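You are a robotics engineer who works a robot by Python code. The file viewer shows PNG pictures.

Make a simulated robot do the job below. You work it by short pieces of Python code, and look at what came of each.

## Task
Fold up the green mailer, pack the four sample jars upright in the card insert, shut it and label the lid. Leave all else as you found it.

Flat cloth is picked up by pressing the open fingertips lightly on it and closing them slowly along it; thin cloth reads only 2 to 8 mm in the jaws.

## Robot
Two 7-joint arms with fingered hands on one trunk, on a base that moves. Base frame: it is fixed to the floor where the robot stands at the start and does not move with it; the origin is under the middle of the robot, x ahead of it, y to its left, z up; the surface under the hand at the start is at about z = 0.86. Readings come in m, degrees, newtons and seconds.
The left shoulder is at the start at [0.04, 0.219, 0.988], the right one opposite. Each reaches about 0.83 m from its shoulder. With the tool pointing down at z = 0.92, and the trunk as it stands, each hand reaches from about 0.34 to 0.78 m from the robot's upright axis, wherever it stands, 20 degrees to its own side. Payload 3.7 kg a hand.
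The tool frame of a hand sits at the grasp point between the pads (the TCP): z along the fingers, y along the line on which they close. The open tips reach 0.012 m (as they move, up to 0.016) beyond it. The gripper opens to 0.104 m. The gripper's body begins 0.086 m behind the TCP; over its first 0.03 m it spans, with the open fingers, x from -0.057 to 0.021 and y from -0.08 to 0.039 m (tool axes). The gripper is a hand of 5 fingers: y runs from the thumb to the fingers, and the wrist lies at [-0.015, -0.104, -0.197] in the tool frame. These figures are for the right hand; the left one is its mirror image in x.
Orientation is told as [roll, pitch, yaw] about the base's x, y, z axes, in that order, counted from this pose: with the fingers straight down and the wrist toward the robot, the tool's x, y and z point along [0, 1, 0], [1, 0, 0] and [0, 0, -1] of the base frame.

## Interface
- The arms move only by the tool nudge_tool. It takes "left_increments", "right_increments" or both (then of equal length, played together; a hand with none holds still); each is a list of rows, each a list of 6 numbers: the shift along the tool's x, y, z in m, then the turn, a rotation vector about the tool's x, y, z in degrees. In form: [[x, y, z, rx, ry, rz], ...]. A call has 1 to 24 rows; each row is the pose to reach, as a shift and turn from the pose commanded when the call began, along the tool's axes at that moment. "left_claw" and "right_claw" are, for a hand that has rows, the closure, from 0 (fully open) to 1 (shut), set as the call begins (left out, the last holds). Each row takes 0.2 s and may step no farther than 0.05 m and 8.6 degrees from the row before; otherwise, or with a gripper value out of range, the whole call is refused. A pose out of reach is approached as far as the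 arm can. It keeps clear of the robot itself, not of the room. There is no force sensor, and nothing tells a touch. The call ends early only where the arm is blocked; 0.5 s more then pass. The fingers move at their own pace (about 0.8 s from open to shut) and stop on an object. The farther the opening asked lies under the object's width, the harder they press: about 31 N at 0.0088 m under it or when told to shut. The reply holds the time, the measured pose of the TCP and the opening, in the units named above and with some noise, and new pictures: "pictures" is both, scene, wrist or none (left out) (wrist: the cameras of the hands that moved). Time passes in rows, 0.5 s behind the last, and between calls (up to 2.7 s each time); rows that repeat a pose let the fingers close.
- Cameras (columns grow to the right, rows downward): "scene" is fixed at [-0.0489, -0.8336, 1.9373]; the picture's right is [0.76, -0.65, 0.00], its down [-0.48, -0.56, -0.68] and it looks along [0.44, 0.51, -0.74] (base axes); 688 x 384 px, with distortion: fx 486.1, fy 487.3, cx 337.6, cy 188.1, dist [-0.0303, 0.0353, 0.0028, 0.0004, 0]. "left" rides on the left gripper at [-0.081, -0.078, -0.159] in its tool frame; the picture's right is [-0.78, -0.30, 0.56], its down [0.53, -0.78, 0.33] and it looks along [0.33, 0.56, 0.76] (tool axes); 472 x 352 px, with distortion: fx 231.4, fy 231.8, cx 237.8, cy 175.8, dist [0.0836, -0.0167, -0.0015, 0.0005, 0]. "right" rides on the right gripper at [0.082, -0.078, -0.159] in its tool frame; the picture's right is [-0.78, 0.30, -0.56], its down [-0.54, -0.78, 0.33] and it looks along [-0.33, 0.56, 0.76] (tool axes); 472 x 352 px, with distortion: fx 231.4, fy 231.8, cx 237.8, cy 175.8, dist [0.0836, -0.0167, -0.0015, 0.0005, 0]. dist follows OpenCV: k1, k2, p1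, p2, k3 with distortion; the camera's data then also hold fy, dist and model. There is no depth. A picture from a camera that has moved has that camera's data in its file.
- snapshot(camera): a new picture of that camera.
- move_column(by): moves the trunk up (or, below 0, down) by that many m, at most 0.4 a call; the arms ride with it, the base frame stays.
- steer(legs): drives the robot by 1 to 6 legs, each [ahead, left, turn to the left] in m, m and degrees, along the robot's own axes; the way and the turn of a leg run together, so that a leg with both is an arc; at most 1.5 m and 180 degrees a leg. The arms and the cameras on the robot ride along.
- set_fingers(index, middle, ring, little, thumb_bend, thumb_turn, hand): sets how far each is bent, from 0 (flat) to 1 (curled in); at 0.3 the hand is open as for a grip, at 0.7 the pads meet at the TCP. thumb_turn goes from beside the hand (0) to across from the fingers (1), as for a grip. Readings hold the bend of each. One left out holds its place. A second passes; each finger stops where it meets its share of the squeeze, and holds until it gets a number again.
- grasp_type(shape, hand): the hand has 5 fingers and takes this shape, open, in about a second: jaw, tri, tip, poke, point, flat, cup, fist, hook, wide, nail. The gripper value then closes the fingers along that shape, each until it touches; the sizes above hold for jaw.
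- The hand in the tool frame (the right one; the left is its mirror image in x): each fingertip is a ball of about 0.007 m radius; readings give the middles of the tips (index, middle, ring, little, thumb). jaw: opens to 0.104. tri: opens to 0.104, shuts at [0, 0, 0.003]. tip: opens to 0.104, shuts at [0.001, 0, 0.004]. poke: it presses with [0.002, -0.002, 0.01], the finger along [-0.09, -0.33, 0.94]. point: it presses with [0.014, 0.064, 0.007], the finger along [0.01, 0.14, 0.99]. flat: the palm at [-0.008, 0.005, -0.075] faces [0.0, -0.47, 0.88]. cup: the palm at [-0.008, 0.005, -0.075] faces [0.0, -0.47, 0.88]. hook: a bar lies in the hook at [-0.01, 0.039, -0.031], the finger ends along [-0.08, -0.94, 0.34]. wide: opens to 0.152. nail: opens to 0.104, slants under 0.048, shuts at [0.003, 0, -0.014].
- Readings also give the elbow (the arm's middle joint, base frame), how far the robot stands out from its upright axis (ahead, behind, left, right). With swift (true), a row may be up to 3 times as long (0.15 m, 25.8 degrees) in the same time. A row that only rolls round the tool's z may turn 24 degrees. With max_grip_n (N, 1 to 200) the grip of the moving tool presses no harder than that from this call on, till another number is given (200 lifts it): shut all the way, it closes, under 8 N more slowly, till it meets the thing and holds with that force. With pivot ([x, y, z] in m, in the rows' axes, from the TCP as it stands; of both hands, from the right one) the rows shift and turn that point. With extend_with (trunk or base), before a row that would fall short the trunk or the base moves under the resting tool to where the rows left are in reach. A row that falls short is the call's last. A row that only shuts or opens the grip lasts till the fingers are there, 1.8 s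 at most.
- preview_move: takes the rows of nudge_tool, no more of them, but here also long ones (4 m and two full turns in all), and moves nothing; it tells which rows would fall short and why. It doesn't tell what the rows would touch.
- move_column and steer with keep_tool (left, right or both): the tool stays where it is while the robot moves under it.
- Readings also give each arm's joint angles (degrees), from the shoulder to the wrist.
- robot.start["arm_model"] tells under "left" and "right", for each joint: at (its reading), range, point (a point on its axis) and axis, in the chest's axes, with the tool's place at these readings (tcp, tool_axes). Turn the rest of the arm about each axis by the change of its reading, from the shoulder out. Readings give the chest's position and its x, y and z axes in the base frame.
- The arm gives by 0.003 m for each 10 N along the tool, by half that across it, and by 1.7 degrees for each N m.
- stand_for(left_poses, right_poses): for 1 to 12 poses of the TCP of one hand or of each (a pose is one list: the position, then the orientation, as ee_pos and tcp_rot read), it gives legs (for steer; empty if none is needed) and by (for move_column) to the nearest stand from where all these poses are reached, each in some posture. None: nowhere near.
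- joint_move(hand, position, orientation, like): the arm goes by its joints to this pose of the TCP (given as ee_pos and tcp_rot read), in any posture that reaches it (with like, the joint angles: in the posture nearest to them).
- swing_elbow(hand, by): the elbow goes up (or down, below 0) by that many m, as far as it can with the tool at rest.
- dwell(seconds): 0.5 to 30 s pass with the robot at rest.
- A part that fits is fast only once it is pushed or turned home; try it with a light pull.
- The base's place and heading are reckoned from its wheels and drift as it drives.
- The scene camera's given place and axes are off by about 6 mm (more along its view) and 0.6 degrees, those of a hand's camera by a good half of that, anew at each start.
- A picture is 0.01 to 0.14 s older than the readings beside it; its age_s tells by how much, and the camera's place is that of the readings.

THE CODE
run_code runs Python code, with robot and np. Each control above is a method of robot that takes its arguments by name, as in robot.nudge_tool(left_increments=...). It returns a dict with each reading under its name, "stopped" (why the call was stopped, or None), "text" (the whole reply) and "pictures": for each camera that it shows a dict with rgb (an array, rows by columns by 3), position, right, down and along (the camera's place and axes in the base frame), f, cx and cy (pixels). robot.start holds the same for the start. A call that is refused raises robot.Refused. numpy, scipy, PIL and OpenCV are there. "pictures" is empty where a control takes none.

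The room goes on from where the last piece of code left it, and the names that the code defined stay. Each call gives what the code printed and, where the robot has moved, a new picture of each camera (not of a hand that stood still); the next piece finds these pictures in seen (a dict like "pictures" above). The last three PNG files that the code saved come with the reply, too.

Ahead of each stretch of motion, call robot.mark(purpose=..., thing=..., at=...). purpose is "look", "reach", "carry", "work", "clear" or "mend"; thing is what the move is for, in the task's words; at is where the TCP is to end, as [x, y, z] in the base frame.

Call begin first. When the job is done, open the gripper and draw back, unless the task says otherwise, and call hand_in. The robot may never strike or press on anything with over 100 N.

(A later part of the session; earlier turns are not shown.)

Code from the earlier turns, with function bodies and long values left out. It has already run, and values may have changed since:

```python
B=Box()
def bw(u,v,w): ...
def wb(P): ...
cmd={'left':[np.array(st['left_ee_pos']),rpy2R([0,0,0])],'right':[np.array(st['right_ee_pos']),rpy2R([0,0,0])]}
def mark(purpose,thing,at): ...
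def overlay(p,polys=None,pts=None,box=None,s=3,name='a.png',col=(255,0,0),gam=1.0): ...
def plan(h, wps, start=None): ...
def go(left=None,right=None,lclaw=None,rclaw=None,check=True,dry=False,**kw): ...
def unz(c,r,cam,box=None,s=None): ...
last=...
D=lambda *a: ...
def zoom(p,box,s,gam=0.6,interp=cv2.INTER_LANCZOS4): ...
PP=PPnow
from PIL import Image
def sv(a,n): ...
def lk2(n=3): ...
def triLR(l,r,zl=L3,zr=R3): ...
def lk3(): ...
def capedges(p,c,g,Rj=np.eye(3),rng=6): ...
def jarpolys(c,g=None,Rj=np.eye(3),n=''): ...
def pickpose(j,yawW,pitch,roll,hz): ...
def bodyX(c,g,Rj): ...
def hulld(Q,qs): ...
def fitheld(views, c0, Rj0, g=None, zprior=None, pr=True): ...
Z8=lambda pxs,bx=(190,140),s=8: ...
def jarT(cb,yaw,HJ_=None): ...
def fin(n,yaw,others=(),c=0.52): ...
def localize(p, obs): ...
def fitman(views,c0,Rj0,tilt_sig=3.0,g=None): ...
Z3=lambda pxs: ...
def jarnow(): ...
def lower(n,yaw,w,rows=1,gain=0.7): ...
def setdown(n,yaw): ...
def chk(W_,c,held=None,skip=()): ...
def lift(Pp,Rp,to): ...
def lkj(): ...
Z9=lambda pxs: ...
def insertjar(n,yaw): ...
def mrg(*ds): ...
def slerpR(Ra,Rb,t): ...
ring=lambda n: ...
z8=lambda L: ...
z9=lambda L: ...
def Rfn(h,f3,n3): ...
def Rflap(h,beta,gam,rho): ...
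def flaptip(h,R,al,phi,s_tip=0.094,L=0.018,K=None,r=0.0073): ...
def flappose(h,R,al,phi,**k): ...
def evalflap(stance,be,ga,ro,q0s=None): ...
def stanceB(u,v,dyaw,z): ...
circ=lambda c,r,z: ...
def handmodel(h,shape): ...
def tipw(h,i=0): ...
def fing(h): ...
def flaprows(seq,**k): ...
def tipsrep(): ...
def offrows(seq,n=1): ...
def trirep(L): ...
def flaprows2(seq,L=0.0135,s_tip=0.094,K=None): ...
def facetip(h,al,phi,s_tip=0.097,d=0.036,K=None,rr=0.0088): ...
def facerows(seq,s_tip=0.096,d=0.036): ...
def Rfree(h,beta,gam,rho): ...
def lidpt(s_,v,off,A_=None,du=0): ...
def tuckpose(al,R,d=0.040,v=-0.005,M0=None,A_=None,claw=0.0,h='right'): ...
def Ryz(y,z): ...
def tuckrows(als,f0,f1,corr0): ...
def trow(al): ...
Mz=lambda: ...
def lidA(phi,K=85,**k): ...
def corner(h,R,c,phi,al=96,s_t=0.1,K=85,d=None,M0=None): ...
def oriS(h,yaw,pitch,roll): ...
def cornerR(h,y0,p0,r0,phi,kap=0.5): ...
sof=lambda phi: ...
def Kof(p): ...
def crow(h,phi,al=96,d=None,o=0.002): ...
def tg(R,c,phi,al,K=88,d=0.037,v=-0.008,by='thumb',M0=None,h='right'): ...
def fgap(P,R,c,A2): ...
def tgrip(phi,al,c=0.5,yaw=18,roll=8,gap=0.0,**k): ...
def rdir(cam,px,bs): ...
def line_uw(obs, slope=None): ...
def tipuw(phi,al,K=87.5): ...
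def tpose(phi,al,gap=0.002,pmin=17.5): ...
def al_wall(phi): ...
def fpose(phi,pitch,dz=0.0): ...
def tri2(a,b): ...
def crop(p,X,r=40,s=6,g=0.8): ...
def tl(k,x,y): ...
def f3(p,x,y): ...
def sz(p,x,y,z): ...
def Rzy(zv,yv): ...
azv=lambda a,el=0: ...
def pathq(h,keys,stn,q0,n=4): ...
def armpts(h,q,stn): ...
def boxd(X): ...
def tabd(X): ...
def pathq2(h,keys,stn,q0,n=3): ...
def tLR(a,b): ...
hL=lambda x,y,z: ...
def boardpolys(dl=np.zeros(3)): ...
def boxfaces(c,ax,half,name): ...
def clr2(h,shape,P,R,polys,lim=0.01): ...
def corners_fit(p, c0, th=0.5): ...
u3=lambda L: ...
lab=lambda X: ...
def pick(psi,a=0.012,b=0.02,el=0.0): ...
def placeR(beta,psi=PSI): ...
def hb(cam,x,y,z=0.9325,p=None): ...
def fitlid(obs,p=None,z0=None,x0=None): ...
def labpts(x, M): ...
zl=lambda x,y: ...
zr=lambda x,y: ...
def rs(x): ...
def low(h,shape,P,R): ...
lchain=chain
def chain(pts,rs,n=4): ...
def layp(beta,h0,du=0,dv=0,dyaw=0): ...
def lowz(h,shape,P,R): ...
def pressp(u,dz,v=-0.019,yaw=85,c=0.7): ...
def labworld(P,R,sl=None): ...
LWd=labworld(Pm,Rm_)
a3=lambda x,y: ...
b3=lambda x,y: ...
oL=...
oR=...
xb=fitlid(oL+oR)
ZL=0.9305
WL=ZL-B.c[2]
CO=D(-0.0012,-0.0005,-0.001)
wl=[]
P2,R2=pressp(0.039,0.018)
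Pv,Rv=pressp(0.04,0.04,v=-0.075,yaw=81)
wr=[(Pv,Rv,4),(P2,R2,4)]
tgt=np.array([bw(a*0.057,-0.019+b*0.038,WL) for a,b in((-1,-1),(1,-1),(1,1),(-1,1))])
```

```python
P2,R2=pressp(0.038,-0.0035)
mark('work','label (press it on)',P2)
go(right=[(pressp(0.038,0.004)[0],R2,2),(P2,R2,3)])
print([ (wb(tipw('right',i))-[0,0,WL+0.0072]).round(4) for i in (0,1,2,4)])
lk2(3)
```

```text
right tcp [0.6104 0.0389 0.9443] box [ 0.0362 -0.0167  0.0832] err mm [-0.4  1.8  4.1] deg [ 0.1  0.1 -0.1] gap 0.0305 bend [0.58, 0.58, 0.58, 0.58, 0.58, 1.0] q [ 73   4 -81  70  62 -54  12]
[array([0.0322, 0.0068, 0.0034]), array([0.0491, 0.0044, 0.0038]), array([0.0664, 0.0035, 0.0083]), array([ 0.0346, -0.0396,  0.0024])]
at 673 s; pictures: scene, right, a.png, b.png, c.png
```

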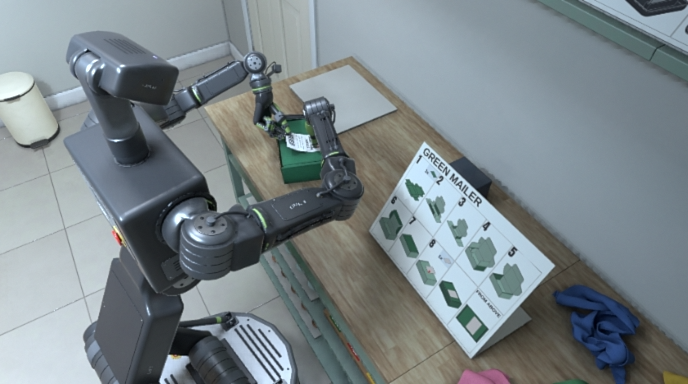

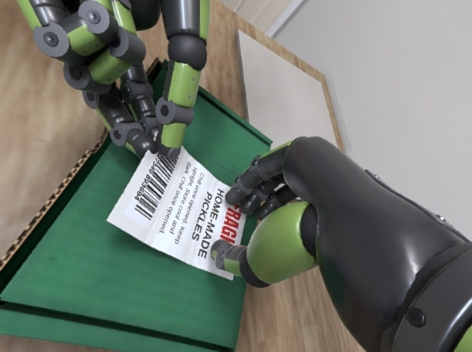

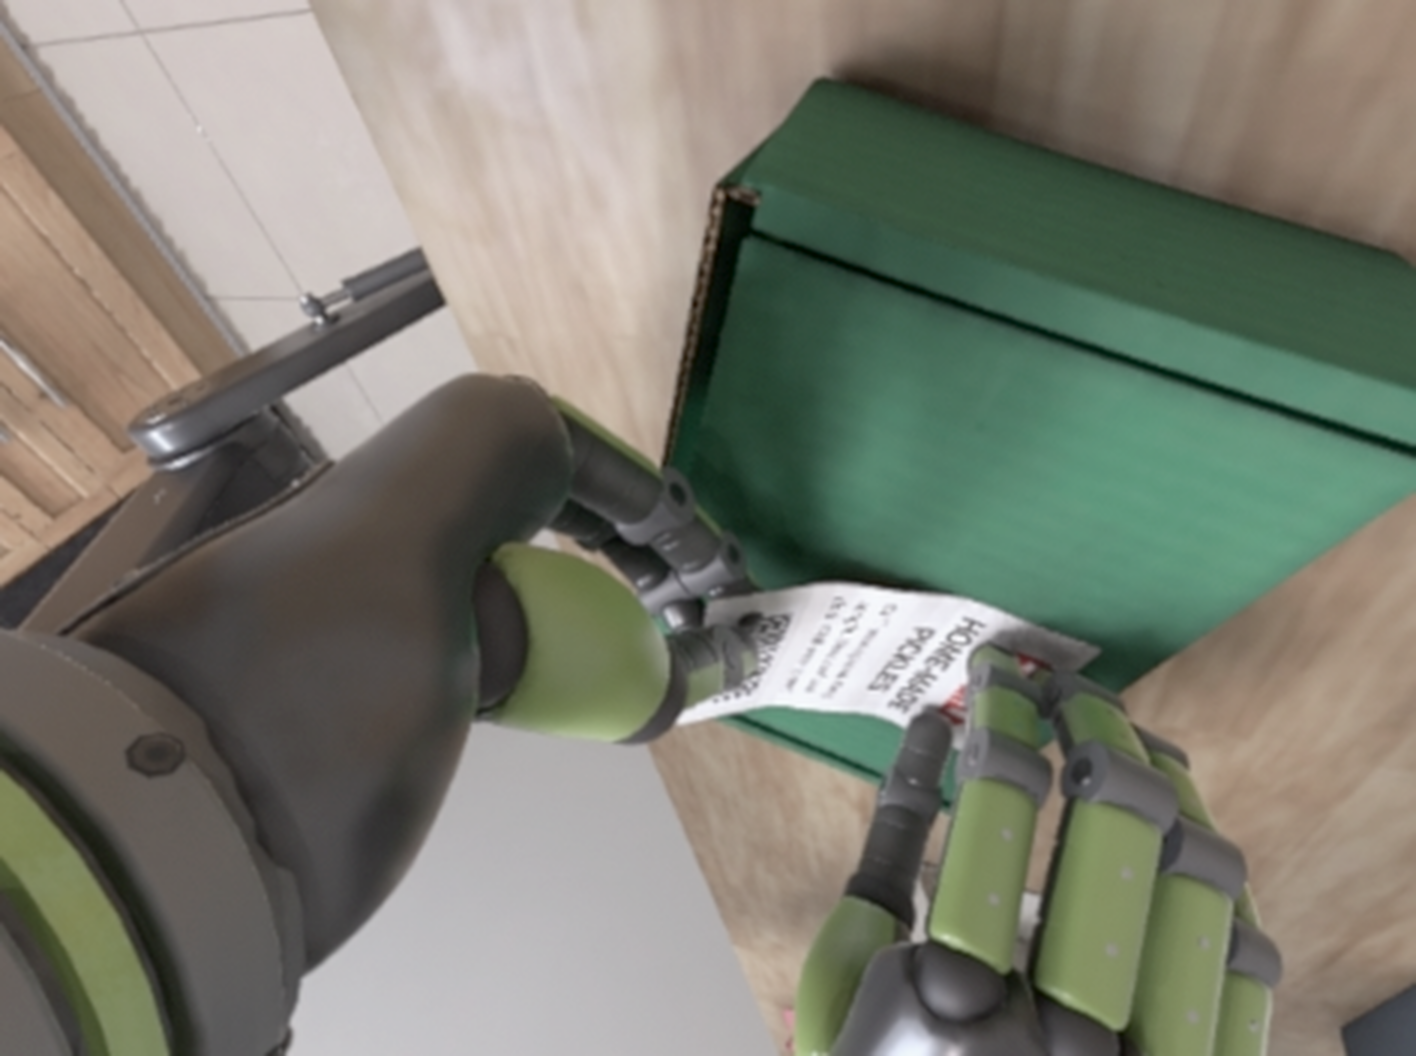

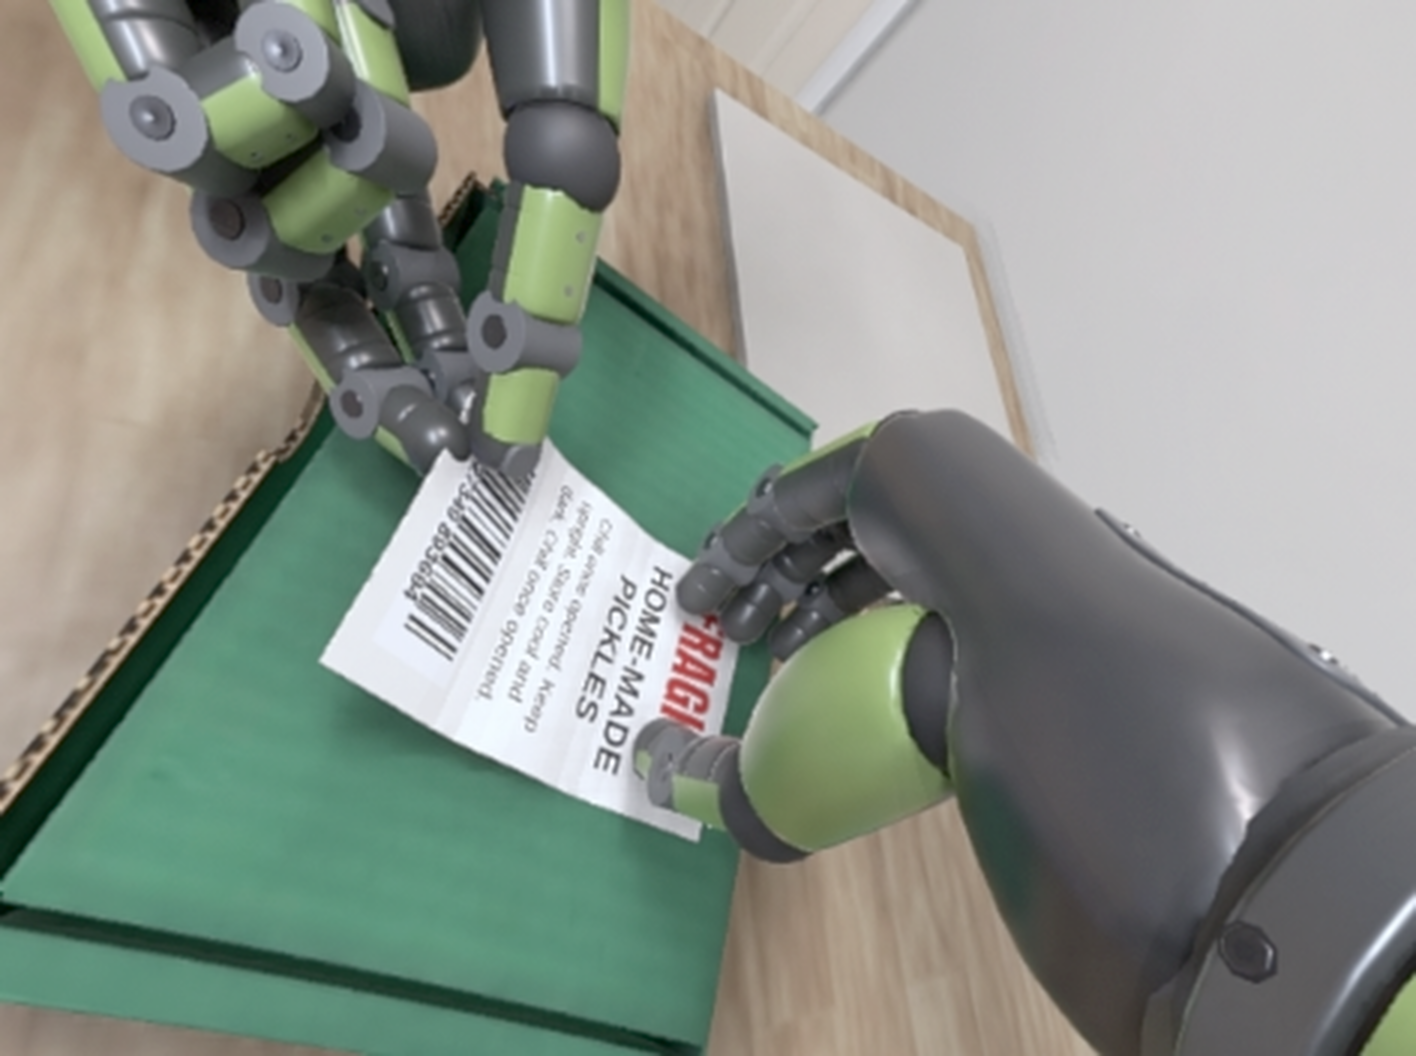

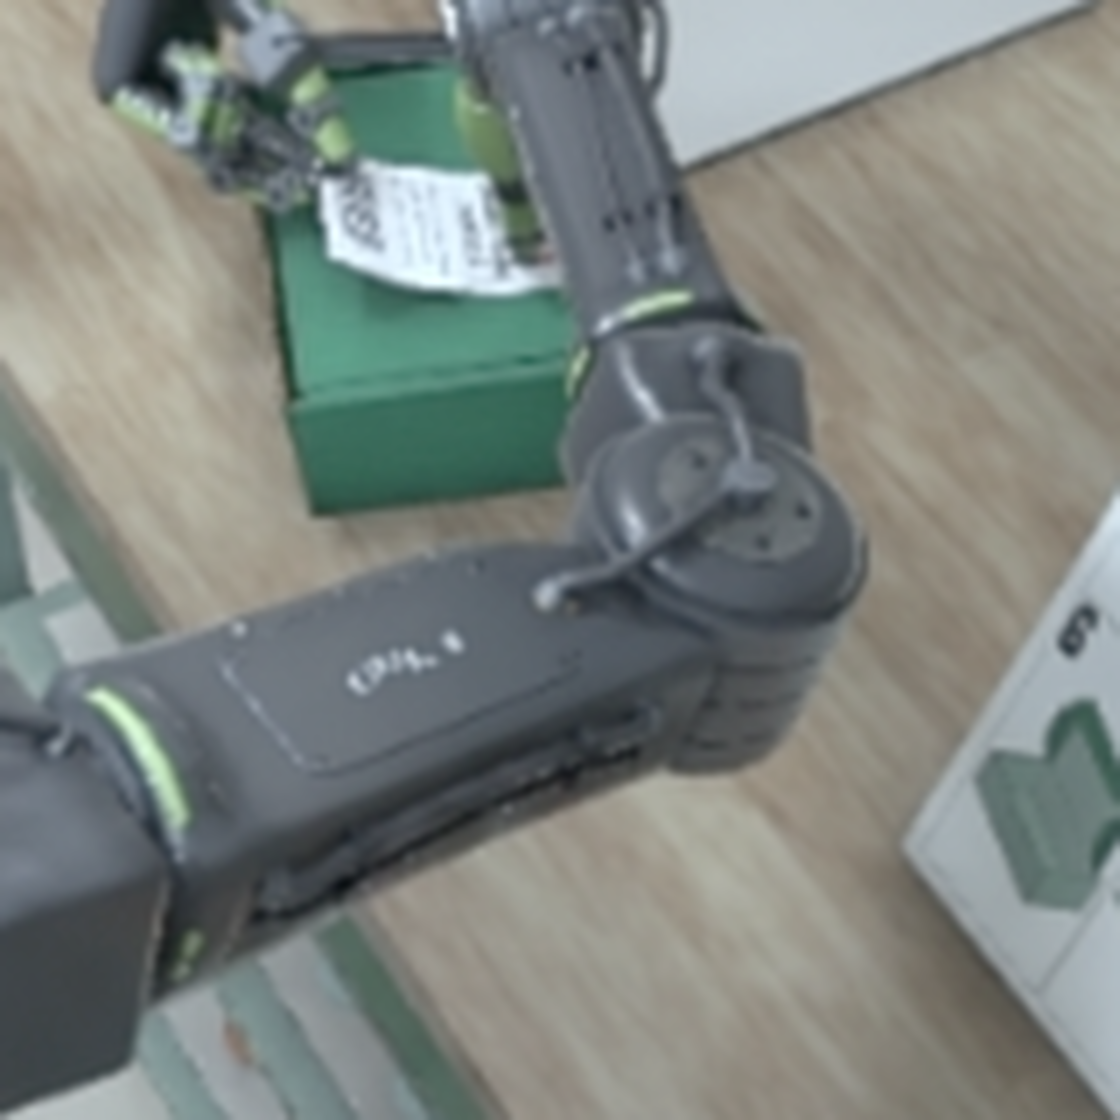

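```python
P0,R0=cmd['left']
Rout=placeR(22)
wl=[(P0,R0,1),(P0+D(-0.012,0.003,0.002),R0,1),(P0+D(-0.03,0.01,0.008),R0,1),(P0+D(-0.048,0.026,0.022),slerpR(R0,Rout,0.25),1),(P0+D(-0.06,0.055,0.04),slerpR(R0,Rout,0.6),1),(P0+D(-0.06,0.09,0.055),Rout,1)]
print([round(lowz('left',('tri',0.82),P,R)[0]*1000) for P,R,_ in wl])
mark('clear','label',wl[-1][0])
go(left=wl,lclaw=0.82)
lk2(3)
```

```text
[4, 6, 12, 24, 39, 51]
left tcp [0.5488 0.2072 1.0181] box [-0.1041  0.0948  0.157 ] err mm [1.3 2.1 2.4] deg [-0.2  0.2 -0.3] gap 0.0193 bend [0.62, 0.63, 0.95, 0.96, 0.63, 1.0] q [ 40  56 -23  84 100 -99 130]
at 676 s; pictures: scene, left, a.png, b.png, c.png
```

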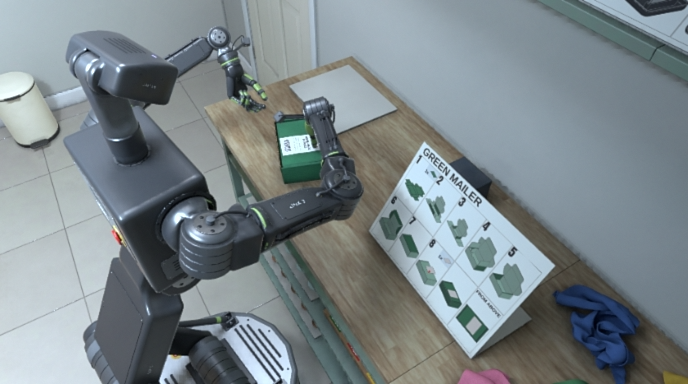

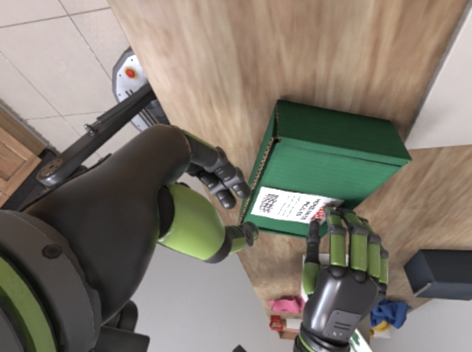

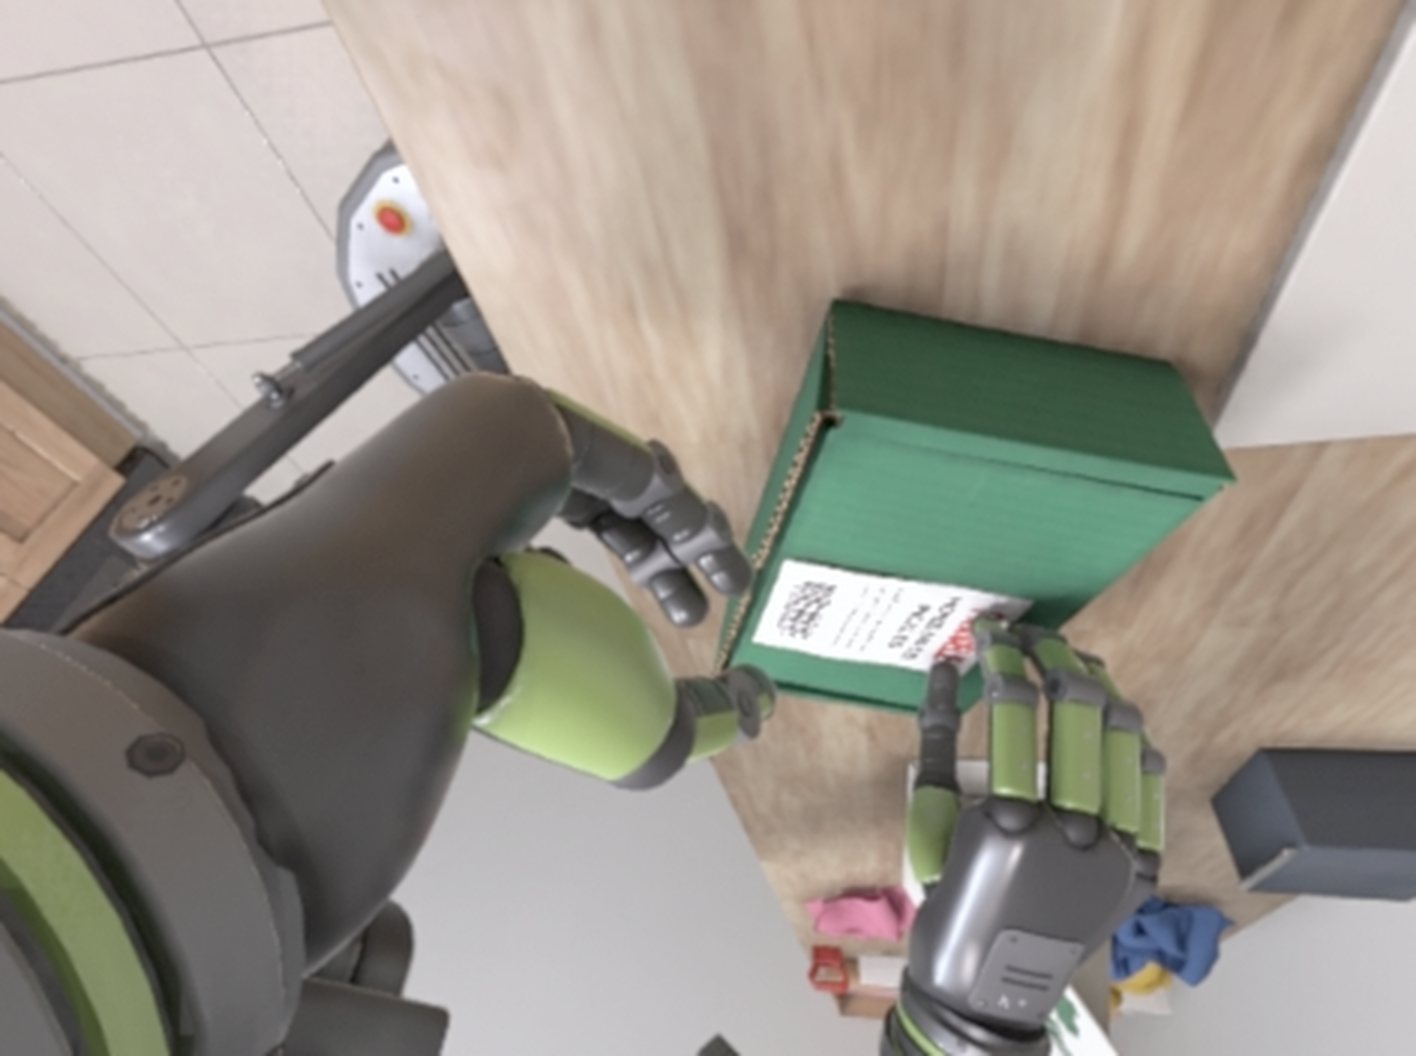

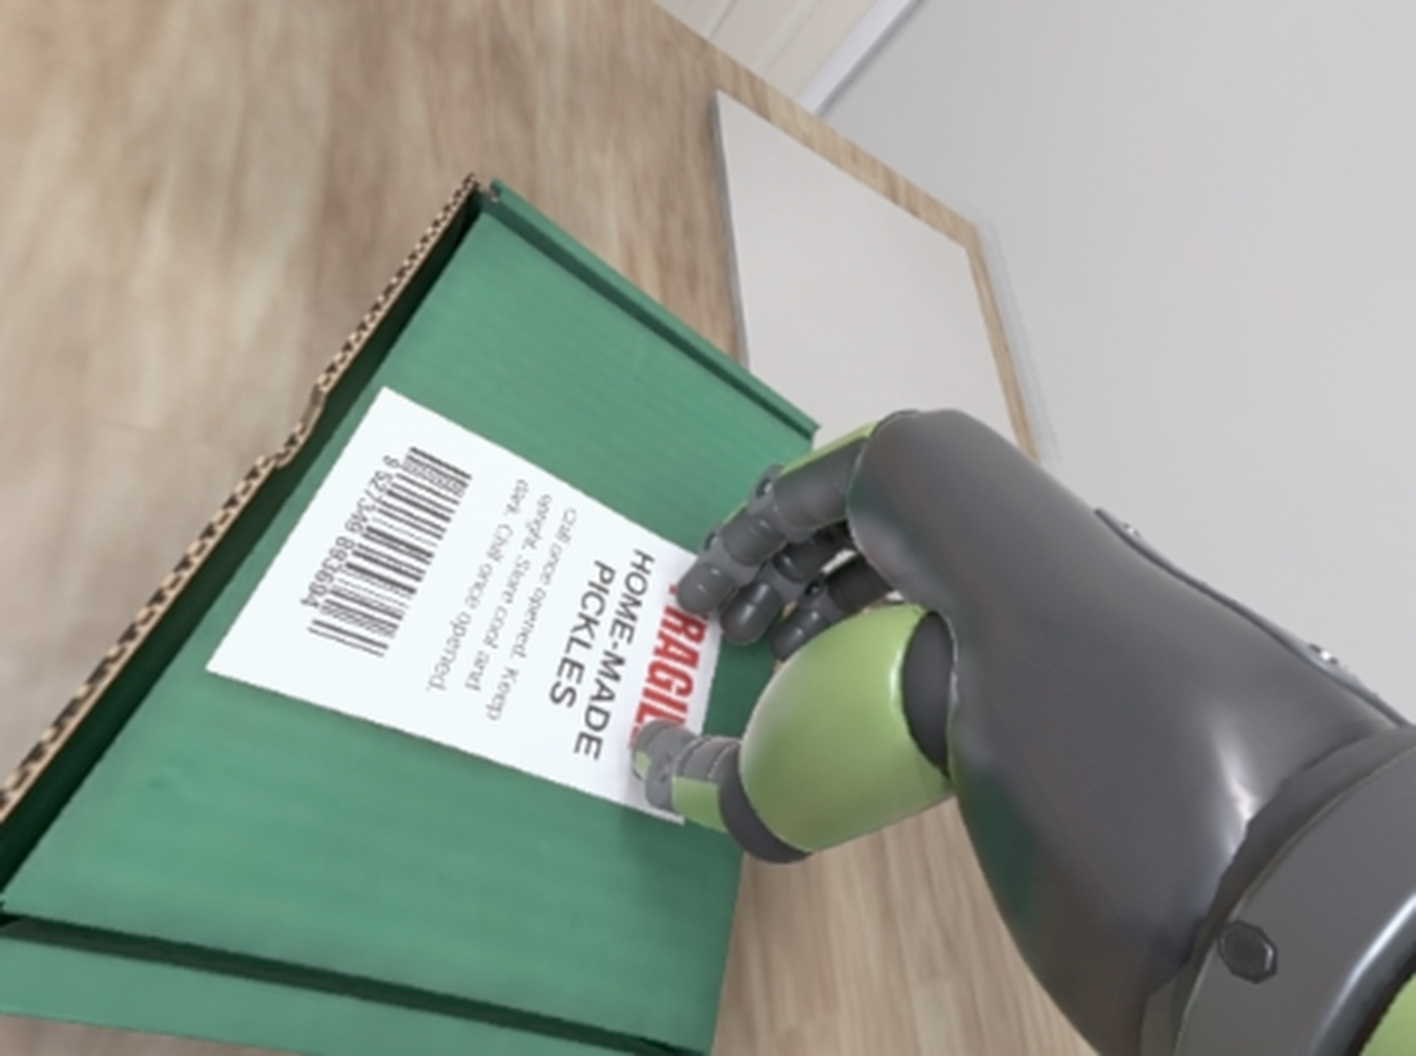

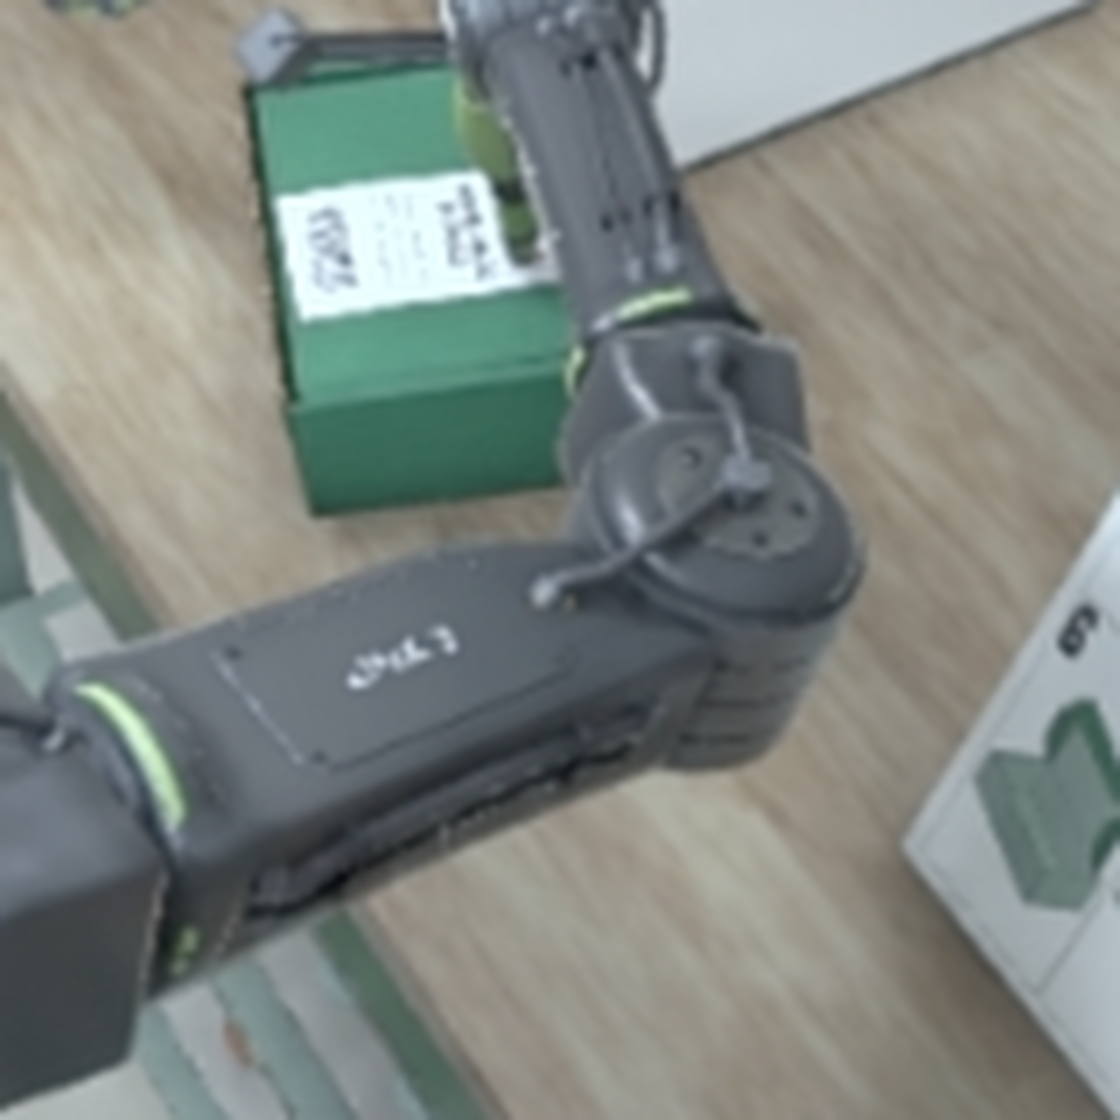

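```python
V9=dict(PP)
for z in (0.9295,):
    print('R label',[hb('right',*q,z=z) for q in ((385,386),(206,670),(683,823))],'lid front',[hb('right',*q,z=z-0.001) for q in ((483,214),(2,897))],'lid back',[hb('right',*q,z=z) for q in ((812,440),(715,1030))])
    print('L label',[hb('left',*q,z=z) for q in ((787,560),(752,642),(1032,601))])
for n,a,b in (('bl',(787,560),(385,386)),('br',(752,642),(206,670))):
    r_=triLR(a,b); print(n,wb(r_[0]).round(4),r_[0][2].round(4),r_[1])
sv(zoom(PP['right'],(185,165,285,295),10,1.3),'a.png'); sv(zoom(PP['left'],(290,185,370,240),16,1.0),'b.png')
print(last['right_ee_pos'],cmd['right'][0].round(4),last['right_fingertips'],last['right_finger_gap'])
```

```text
R label [array([-0.0669,  0.0191]), array([-0.0645, -0.0574]), array([ 0.049 , -0.0534])] lid front [array([-0.0702,  0.0923]), array([-0.0696, -0.097 ])] lid back [array([0.069 , 0.0983]), array([ 0.0708, -0.0937])]
L label [array([-0.0665,  0.0214]), array([-0.0655, -0.0542]), array([0.0476, 0.023 ])]
bl [-0.0665  0.0199  0.0673] 0.9284 [0.4, 0.4]
br [-0.0647 -0.0571  0.0667] 0.9278 [0.2, 0.2]
[0.6096, 0.0395, 0.9436] [0.6098 0.0371 0.9402] [[0.0061, 0.023, 0.0037], [-0.0109, 0.0221, 0.0037], [-0.0283, 0.0229, -0.0003], [-0.0432, 0.026, -0.0109], [-0.0004, -0.023, 0.0036]] 0.031
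at 676 s; pictures: a.png, b.png
```

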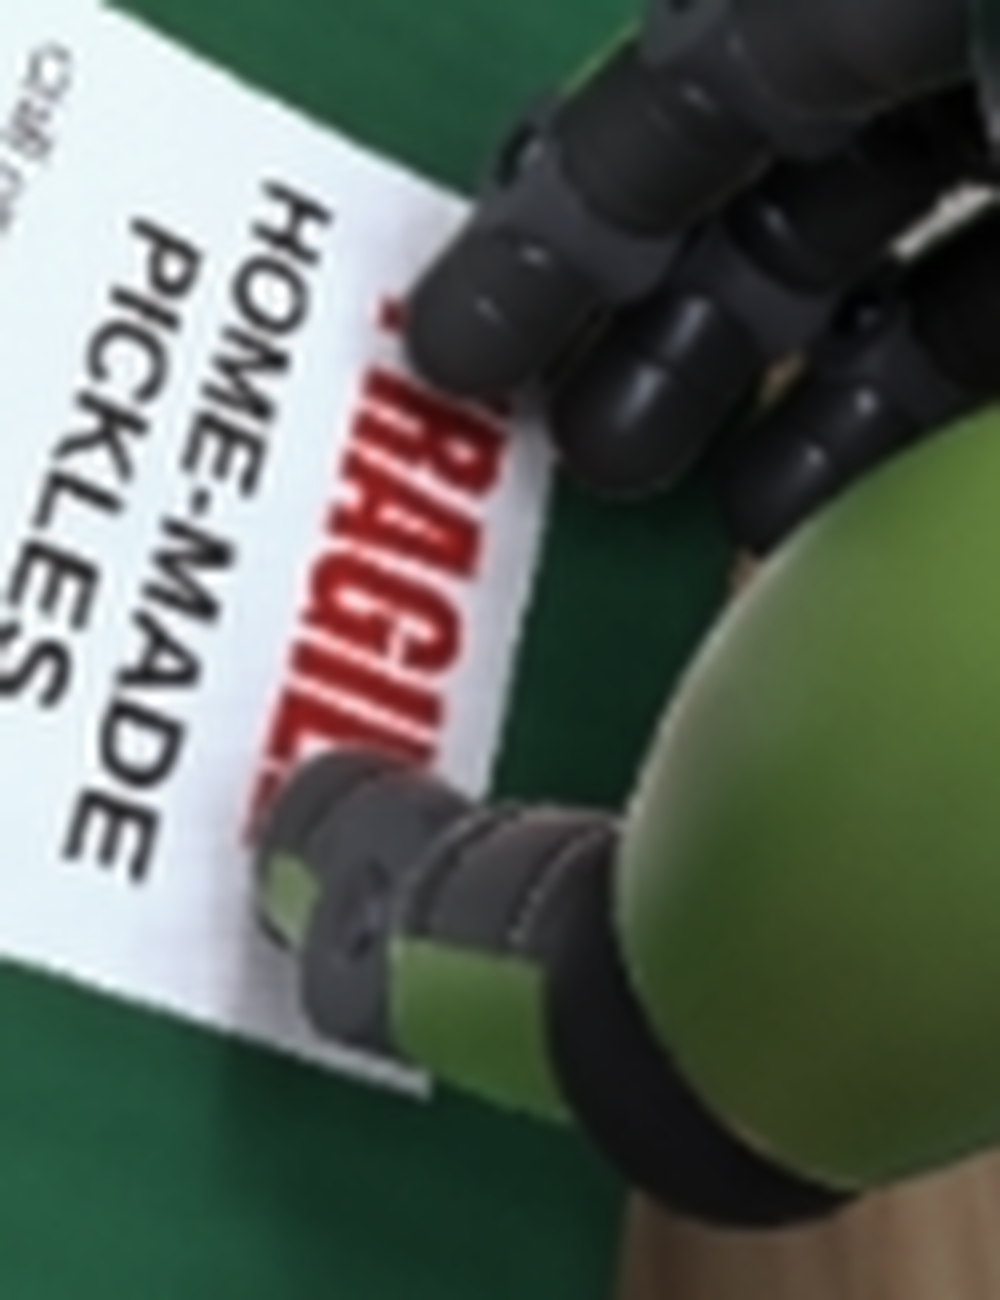

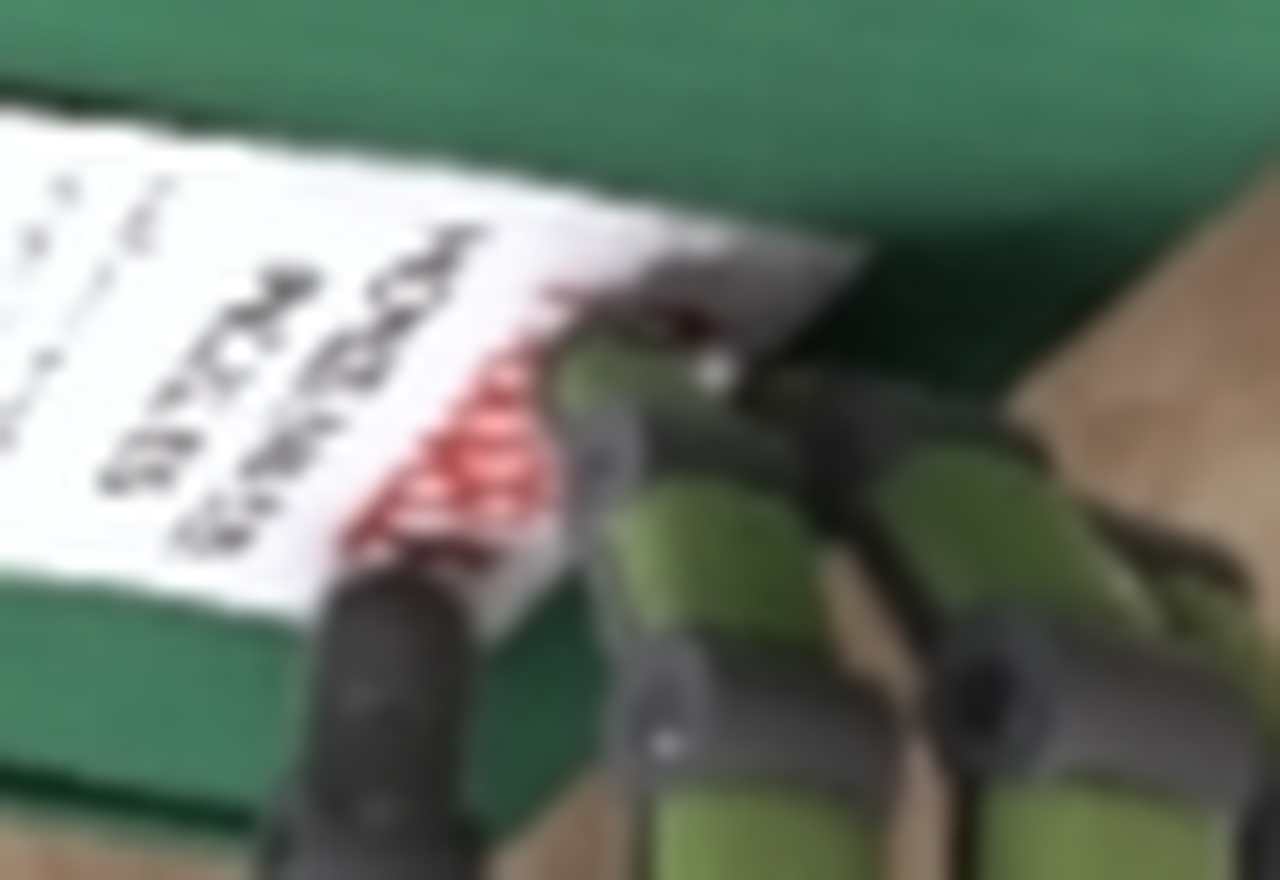

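```python
R2=cmd['right'][1]
wr=[(pressp(0.0405,-0.004)[0],R2,1),(pressp(0.043,-0.0043)[0],R2,1),(pressp(0.0455,-0.0046)[0],R2,1),(pressp(0.047,-0.0055)[0],R2,1),(pressp(0.047,-0.0095)[0],R2,2)]
mark('work','label (press it on)',wr[-1][0])
go(right=wr)
print([ (wb(tipw('right',i))-[0,0,WL+0.0072]).round(4) for i in (0,1,2,4)],last['right_fingertips'])
lk2(3)
```

```text
right tcp [0.6171 0.0358 0.9434] box [ 0.0435 -0.0159  0.0823] err mm [-2.1  2.7  9.2] deg [-0.1  0.6  0. ] gap 0.032 bend [0.58, 0.58, 0.58, 0.58, 0.57, 1.0] q [ 73   3 -80  67  64 -53  10]
[array([0.0395, 0.0076, 0.0024]), array([0.0563, 0.0053, 0.0028]), array([0.0737, 0.0045, 0.0071]), array([ 0.0405, -0.0405,  0.0025])] [[0.0061, 0.023, 0.0037], [-0.0109, 0.0221, 0.0037], [-0.0283, 0.0229, -0.0003], [-0.0432, 0.026, -0.0109], [0.0009, -0.0249, 0.0026]]
at 677 s; pictures: scene, right, a.png, b.png, c.png
```

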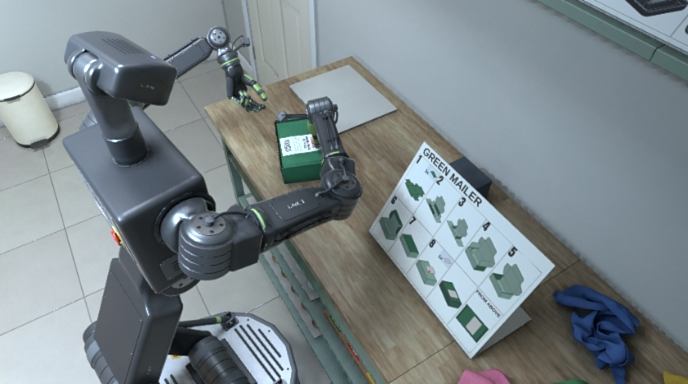

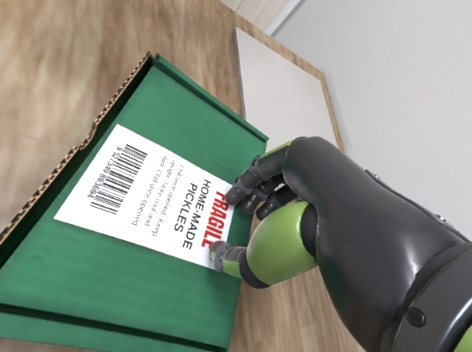

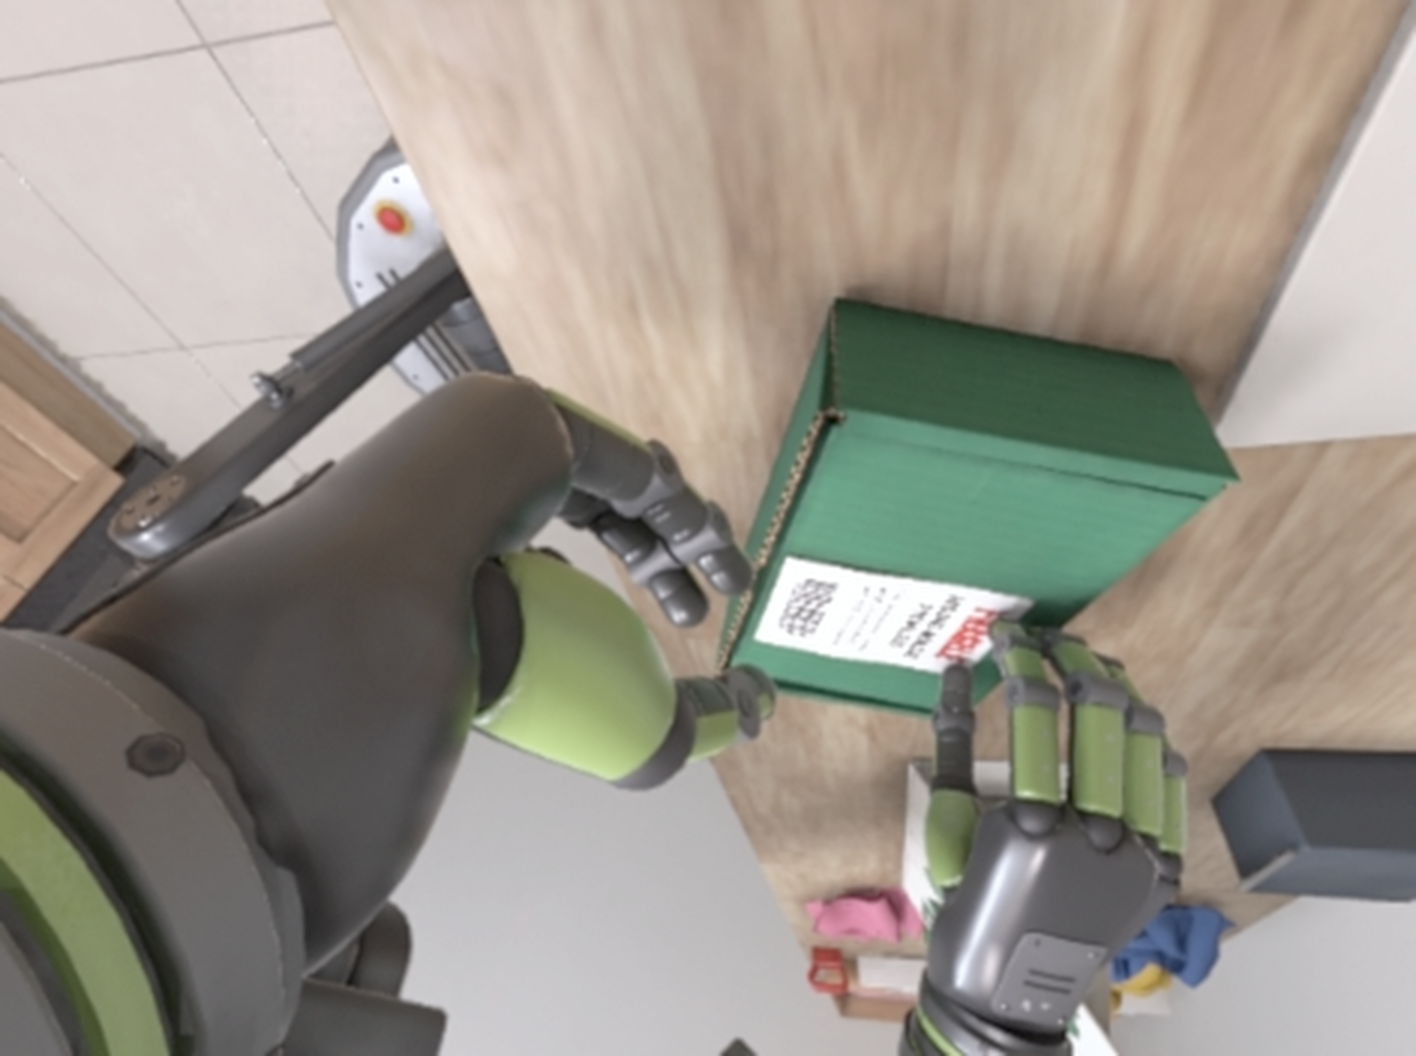

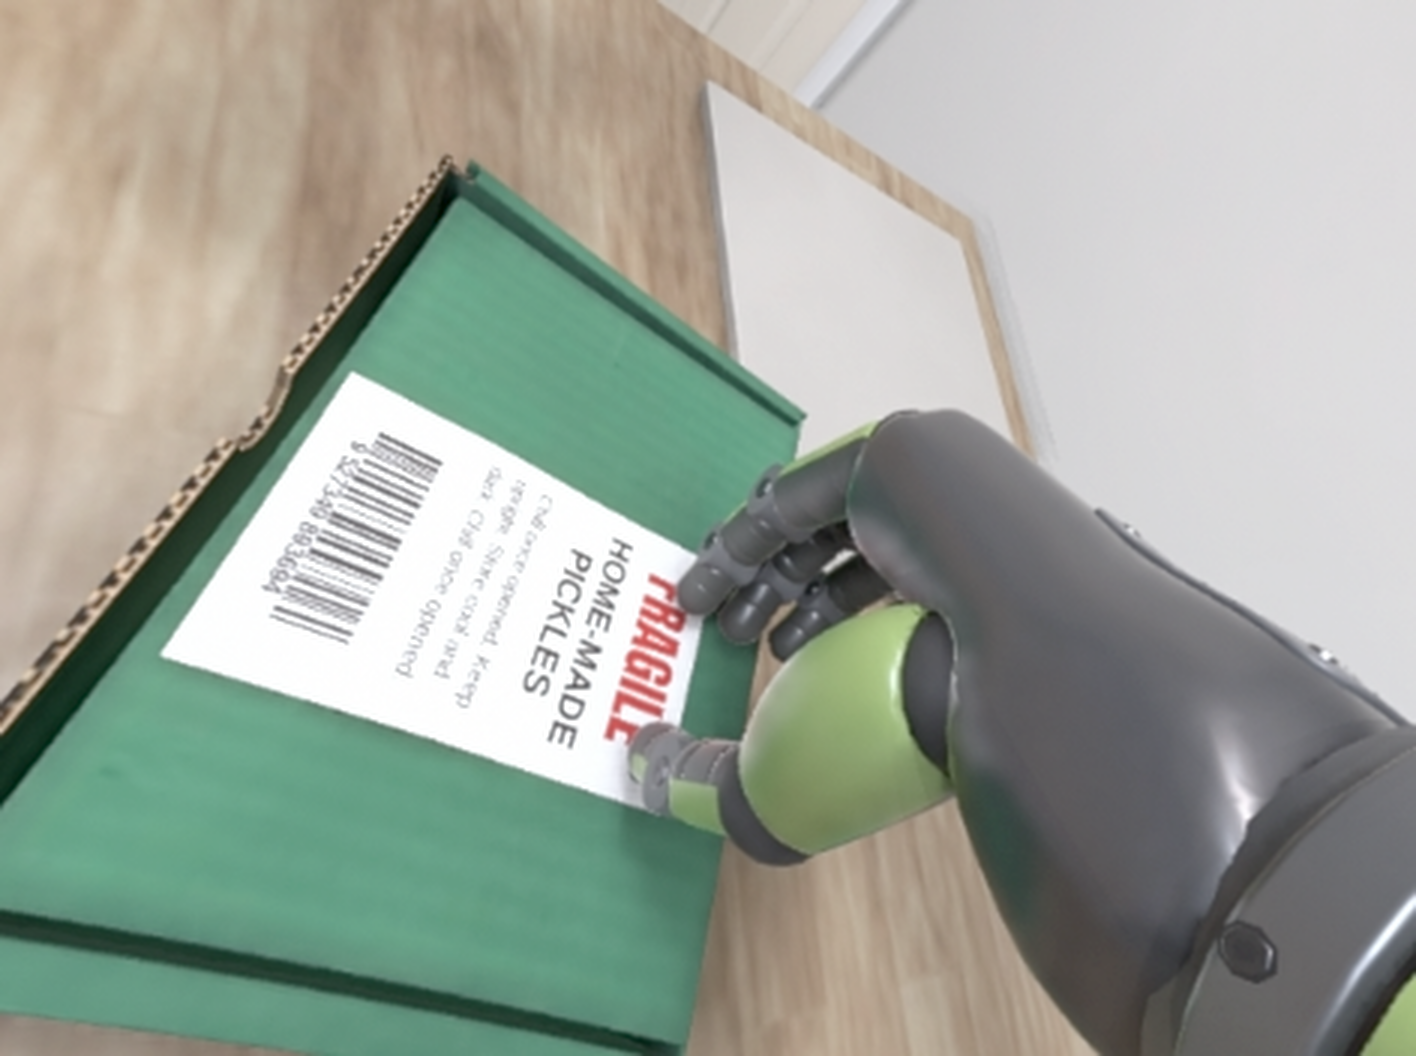

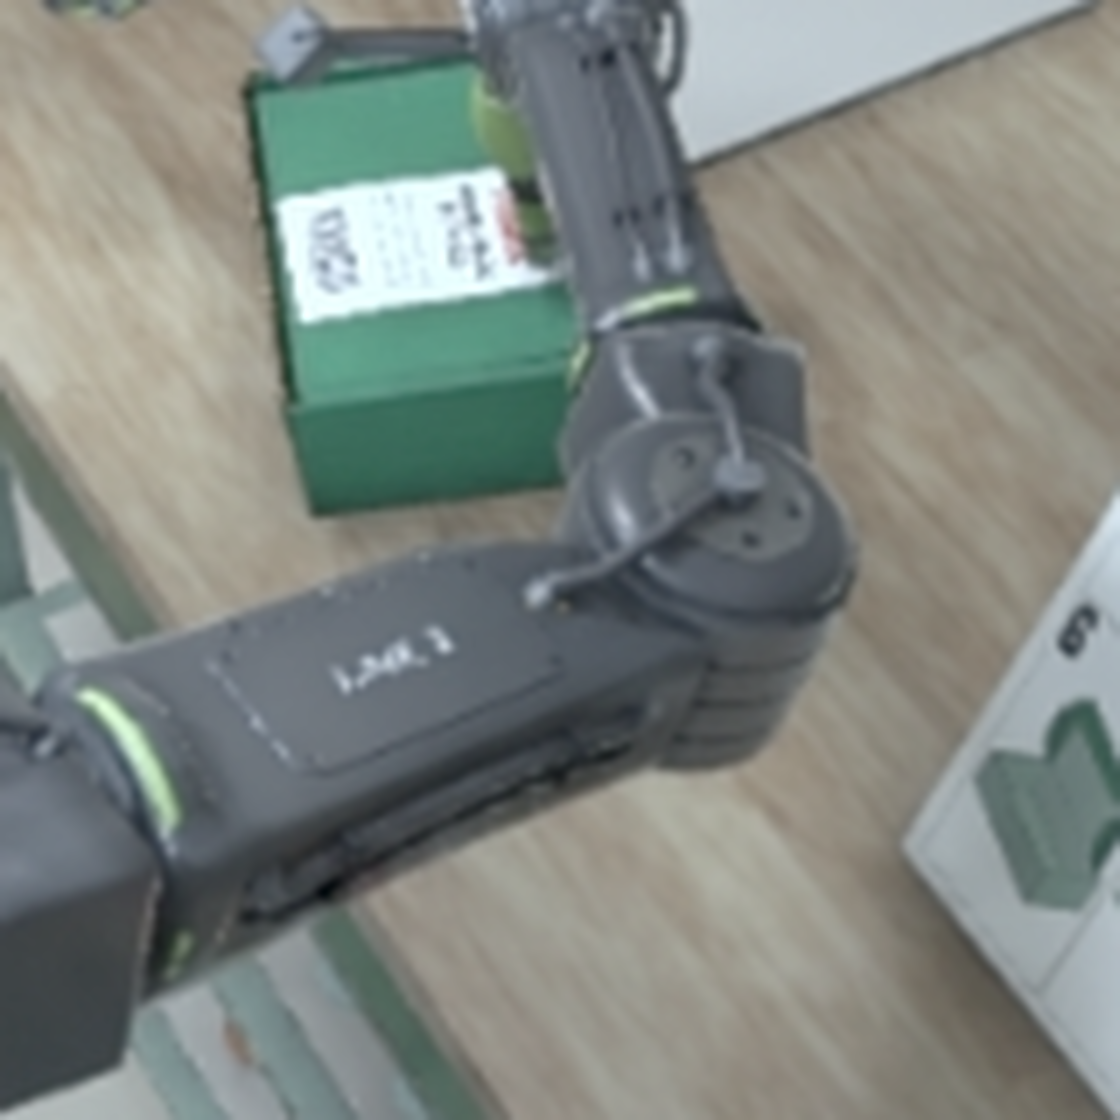

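```python
V10=dict(PP)
pp_=lambda u,dz,v=-0.019:pressp(u,dz,v=v)[0]
wr=[(pp_(0.046,-0.001),R2,1),(pp_(0.04,0.008),R2,1),(pp_(0.015,0.012),R2,1),(pp_(-0.006,0.006),R2,1),(pp_(-0.0085,-0.002),R2,1),(pp_(-0.0085,-0.010),R2,2)]
mark('work','label (press it on)',wr[-1][0])
go(right=wr)
print([ (wb(tipw('right',i))-[0,0,WL+0.0072]).round(4) for i in (0,1,2,4)],last['right_fingertips'])
lk2(3)
ims=[np.asarray(zoom(p['left'],(235,175,365,235),10,1.0)) for p in (V9,V10,PP)]
Image.fromarray(np.vstack(ims)).save('a.png')
```

```text
right tcp [0.5711 0.0623 0.9422] box [-0.0096 -0.0172  0.0811] err mm [0.3 1.3 8.5] deg [ 0.3  0.1 -0.1] gap 0.0316 bend [0.58, 0.58, 0.58, 0.58, 0.58, 1.0] q [ 72   3 -83  77  56 -56  22]
[array([-0.0135,  0.0063,  0.0014]), array([0.0033, 0.0039, 0.0018]), array([0.0206, 0.003 , 0.0063]), array([-0.0104, -0.0411,  0.0012])] [[0.0061, 0.023, 0.0037], [-0.0109, 0.0221, 0.0037], [-0.0283, 0.0229, -0.0003], [-0.0432, 0.026, -0.0109], [-0.0012, -0.0239, 0.0026]]
at 679 s; pictures: scene, right, b.png, c.png, a.png
```

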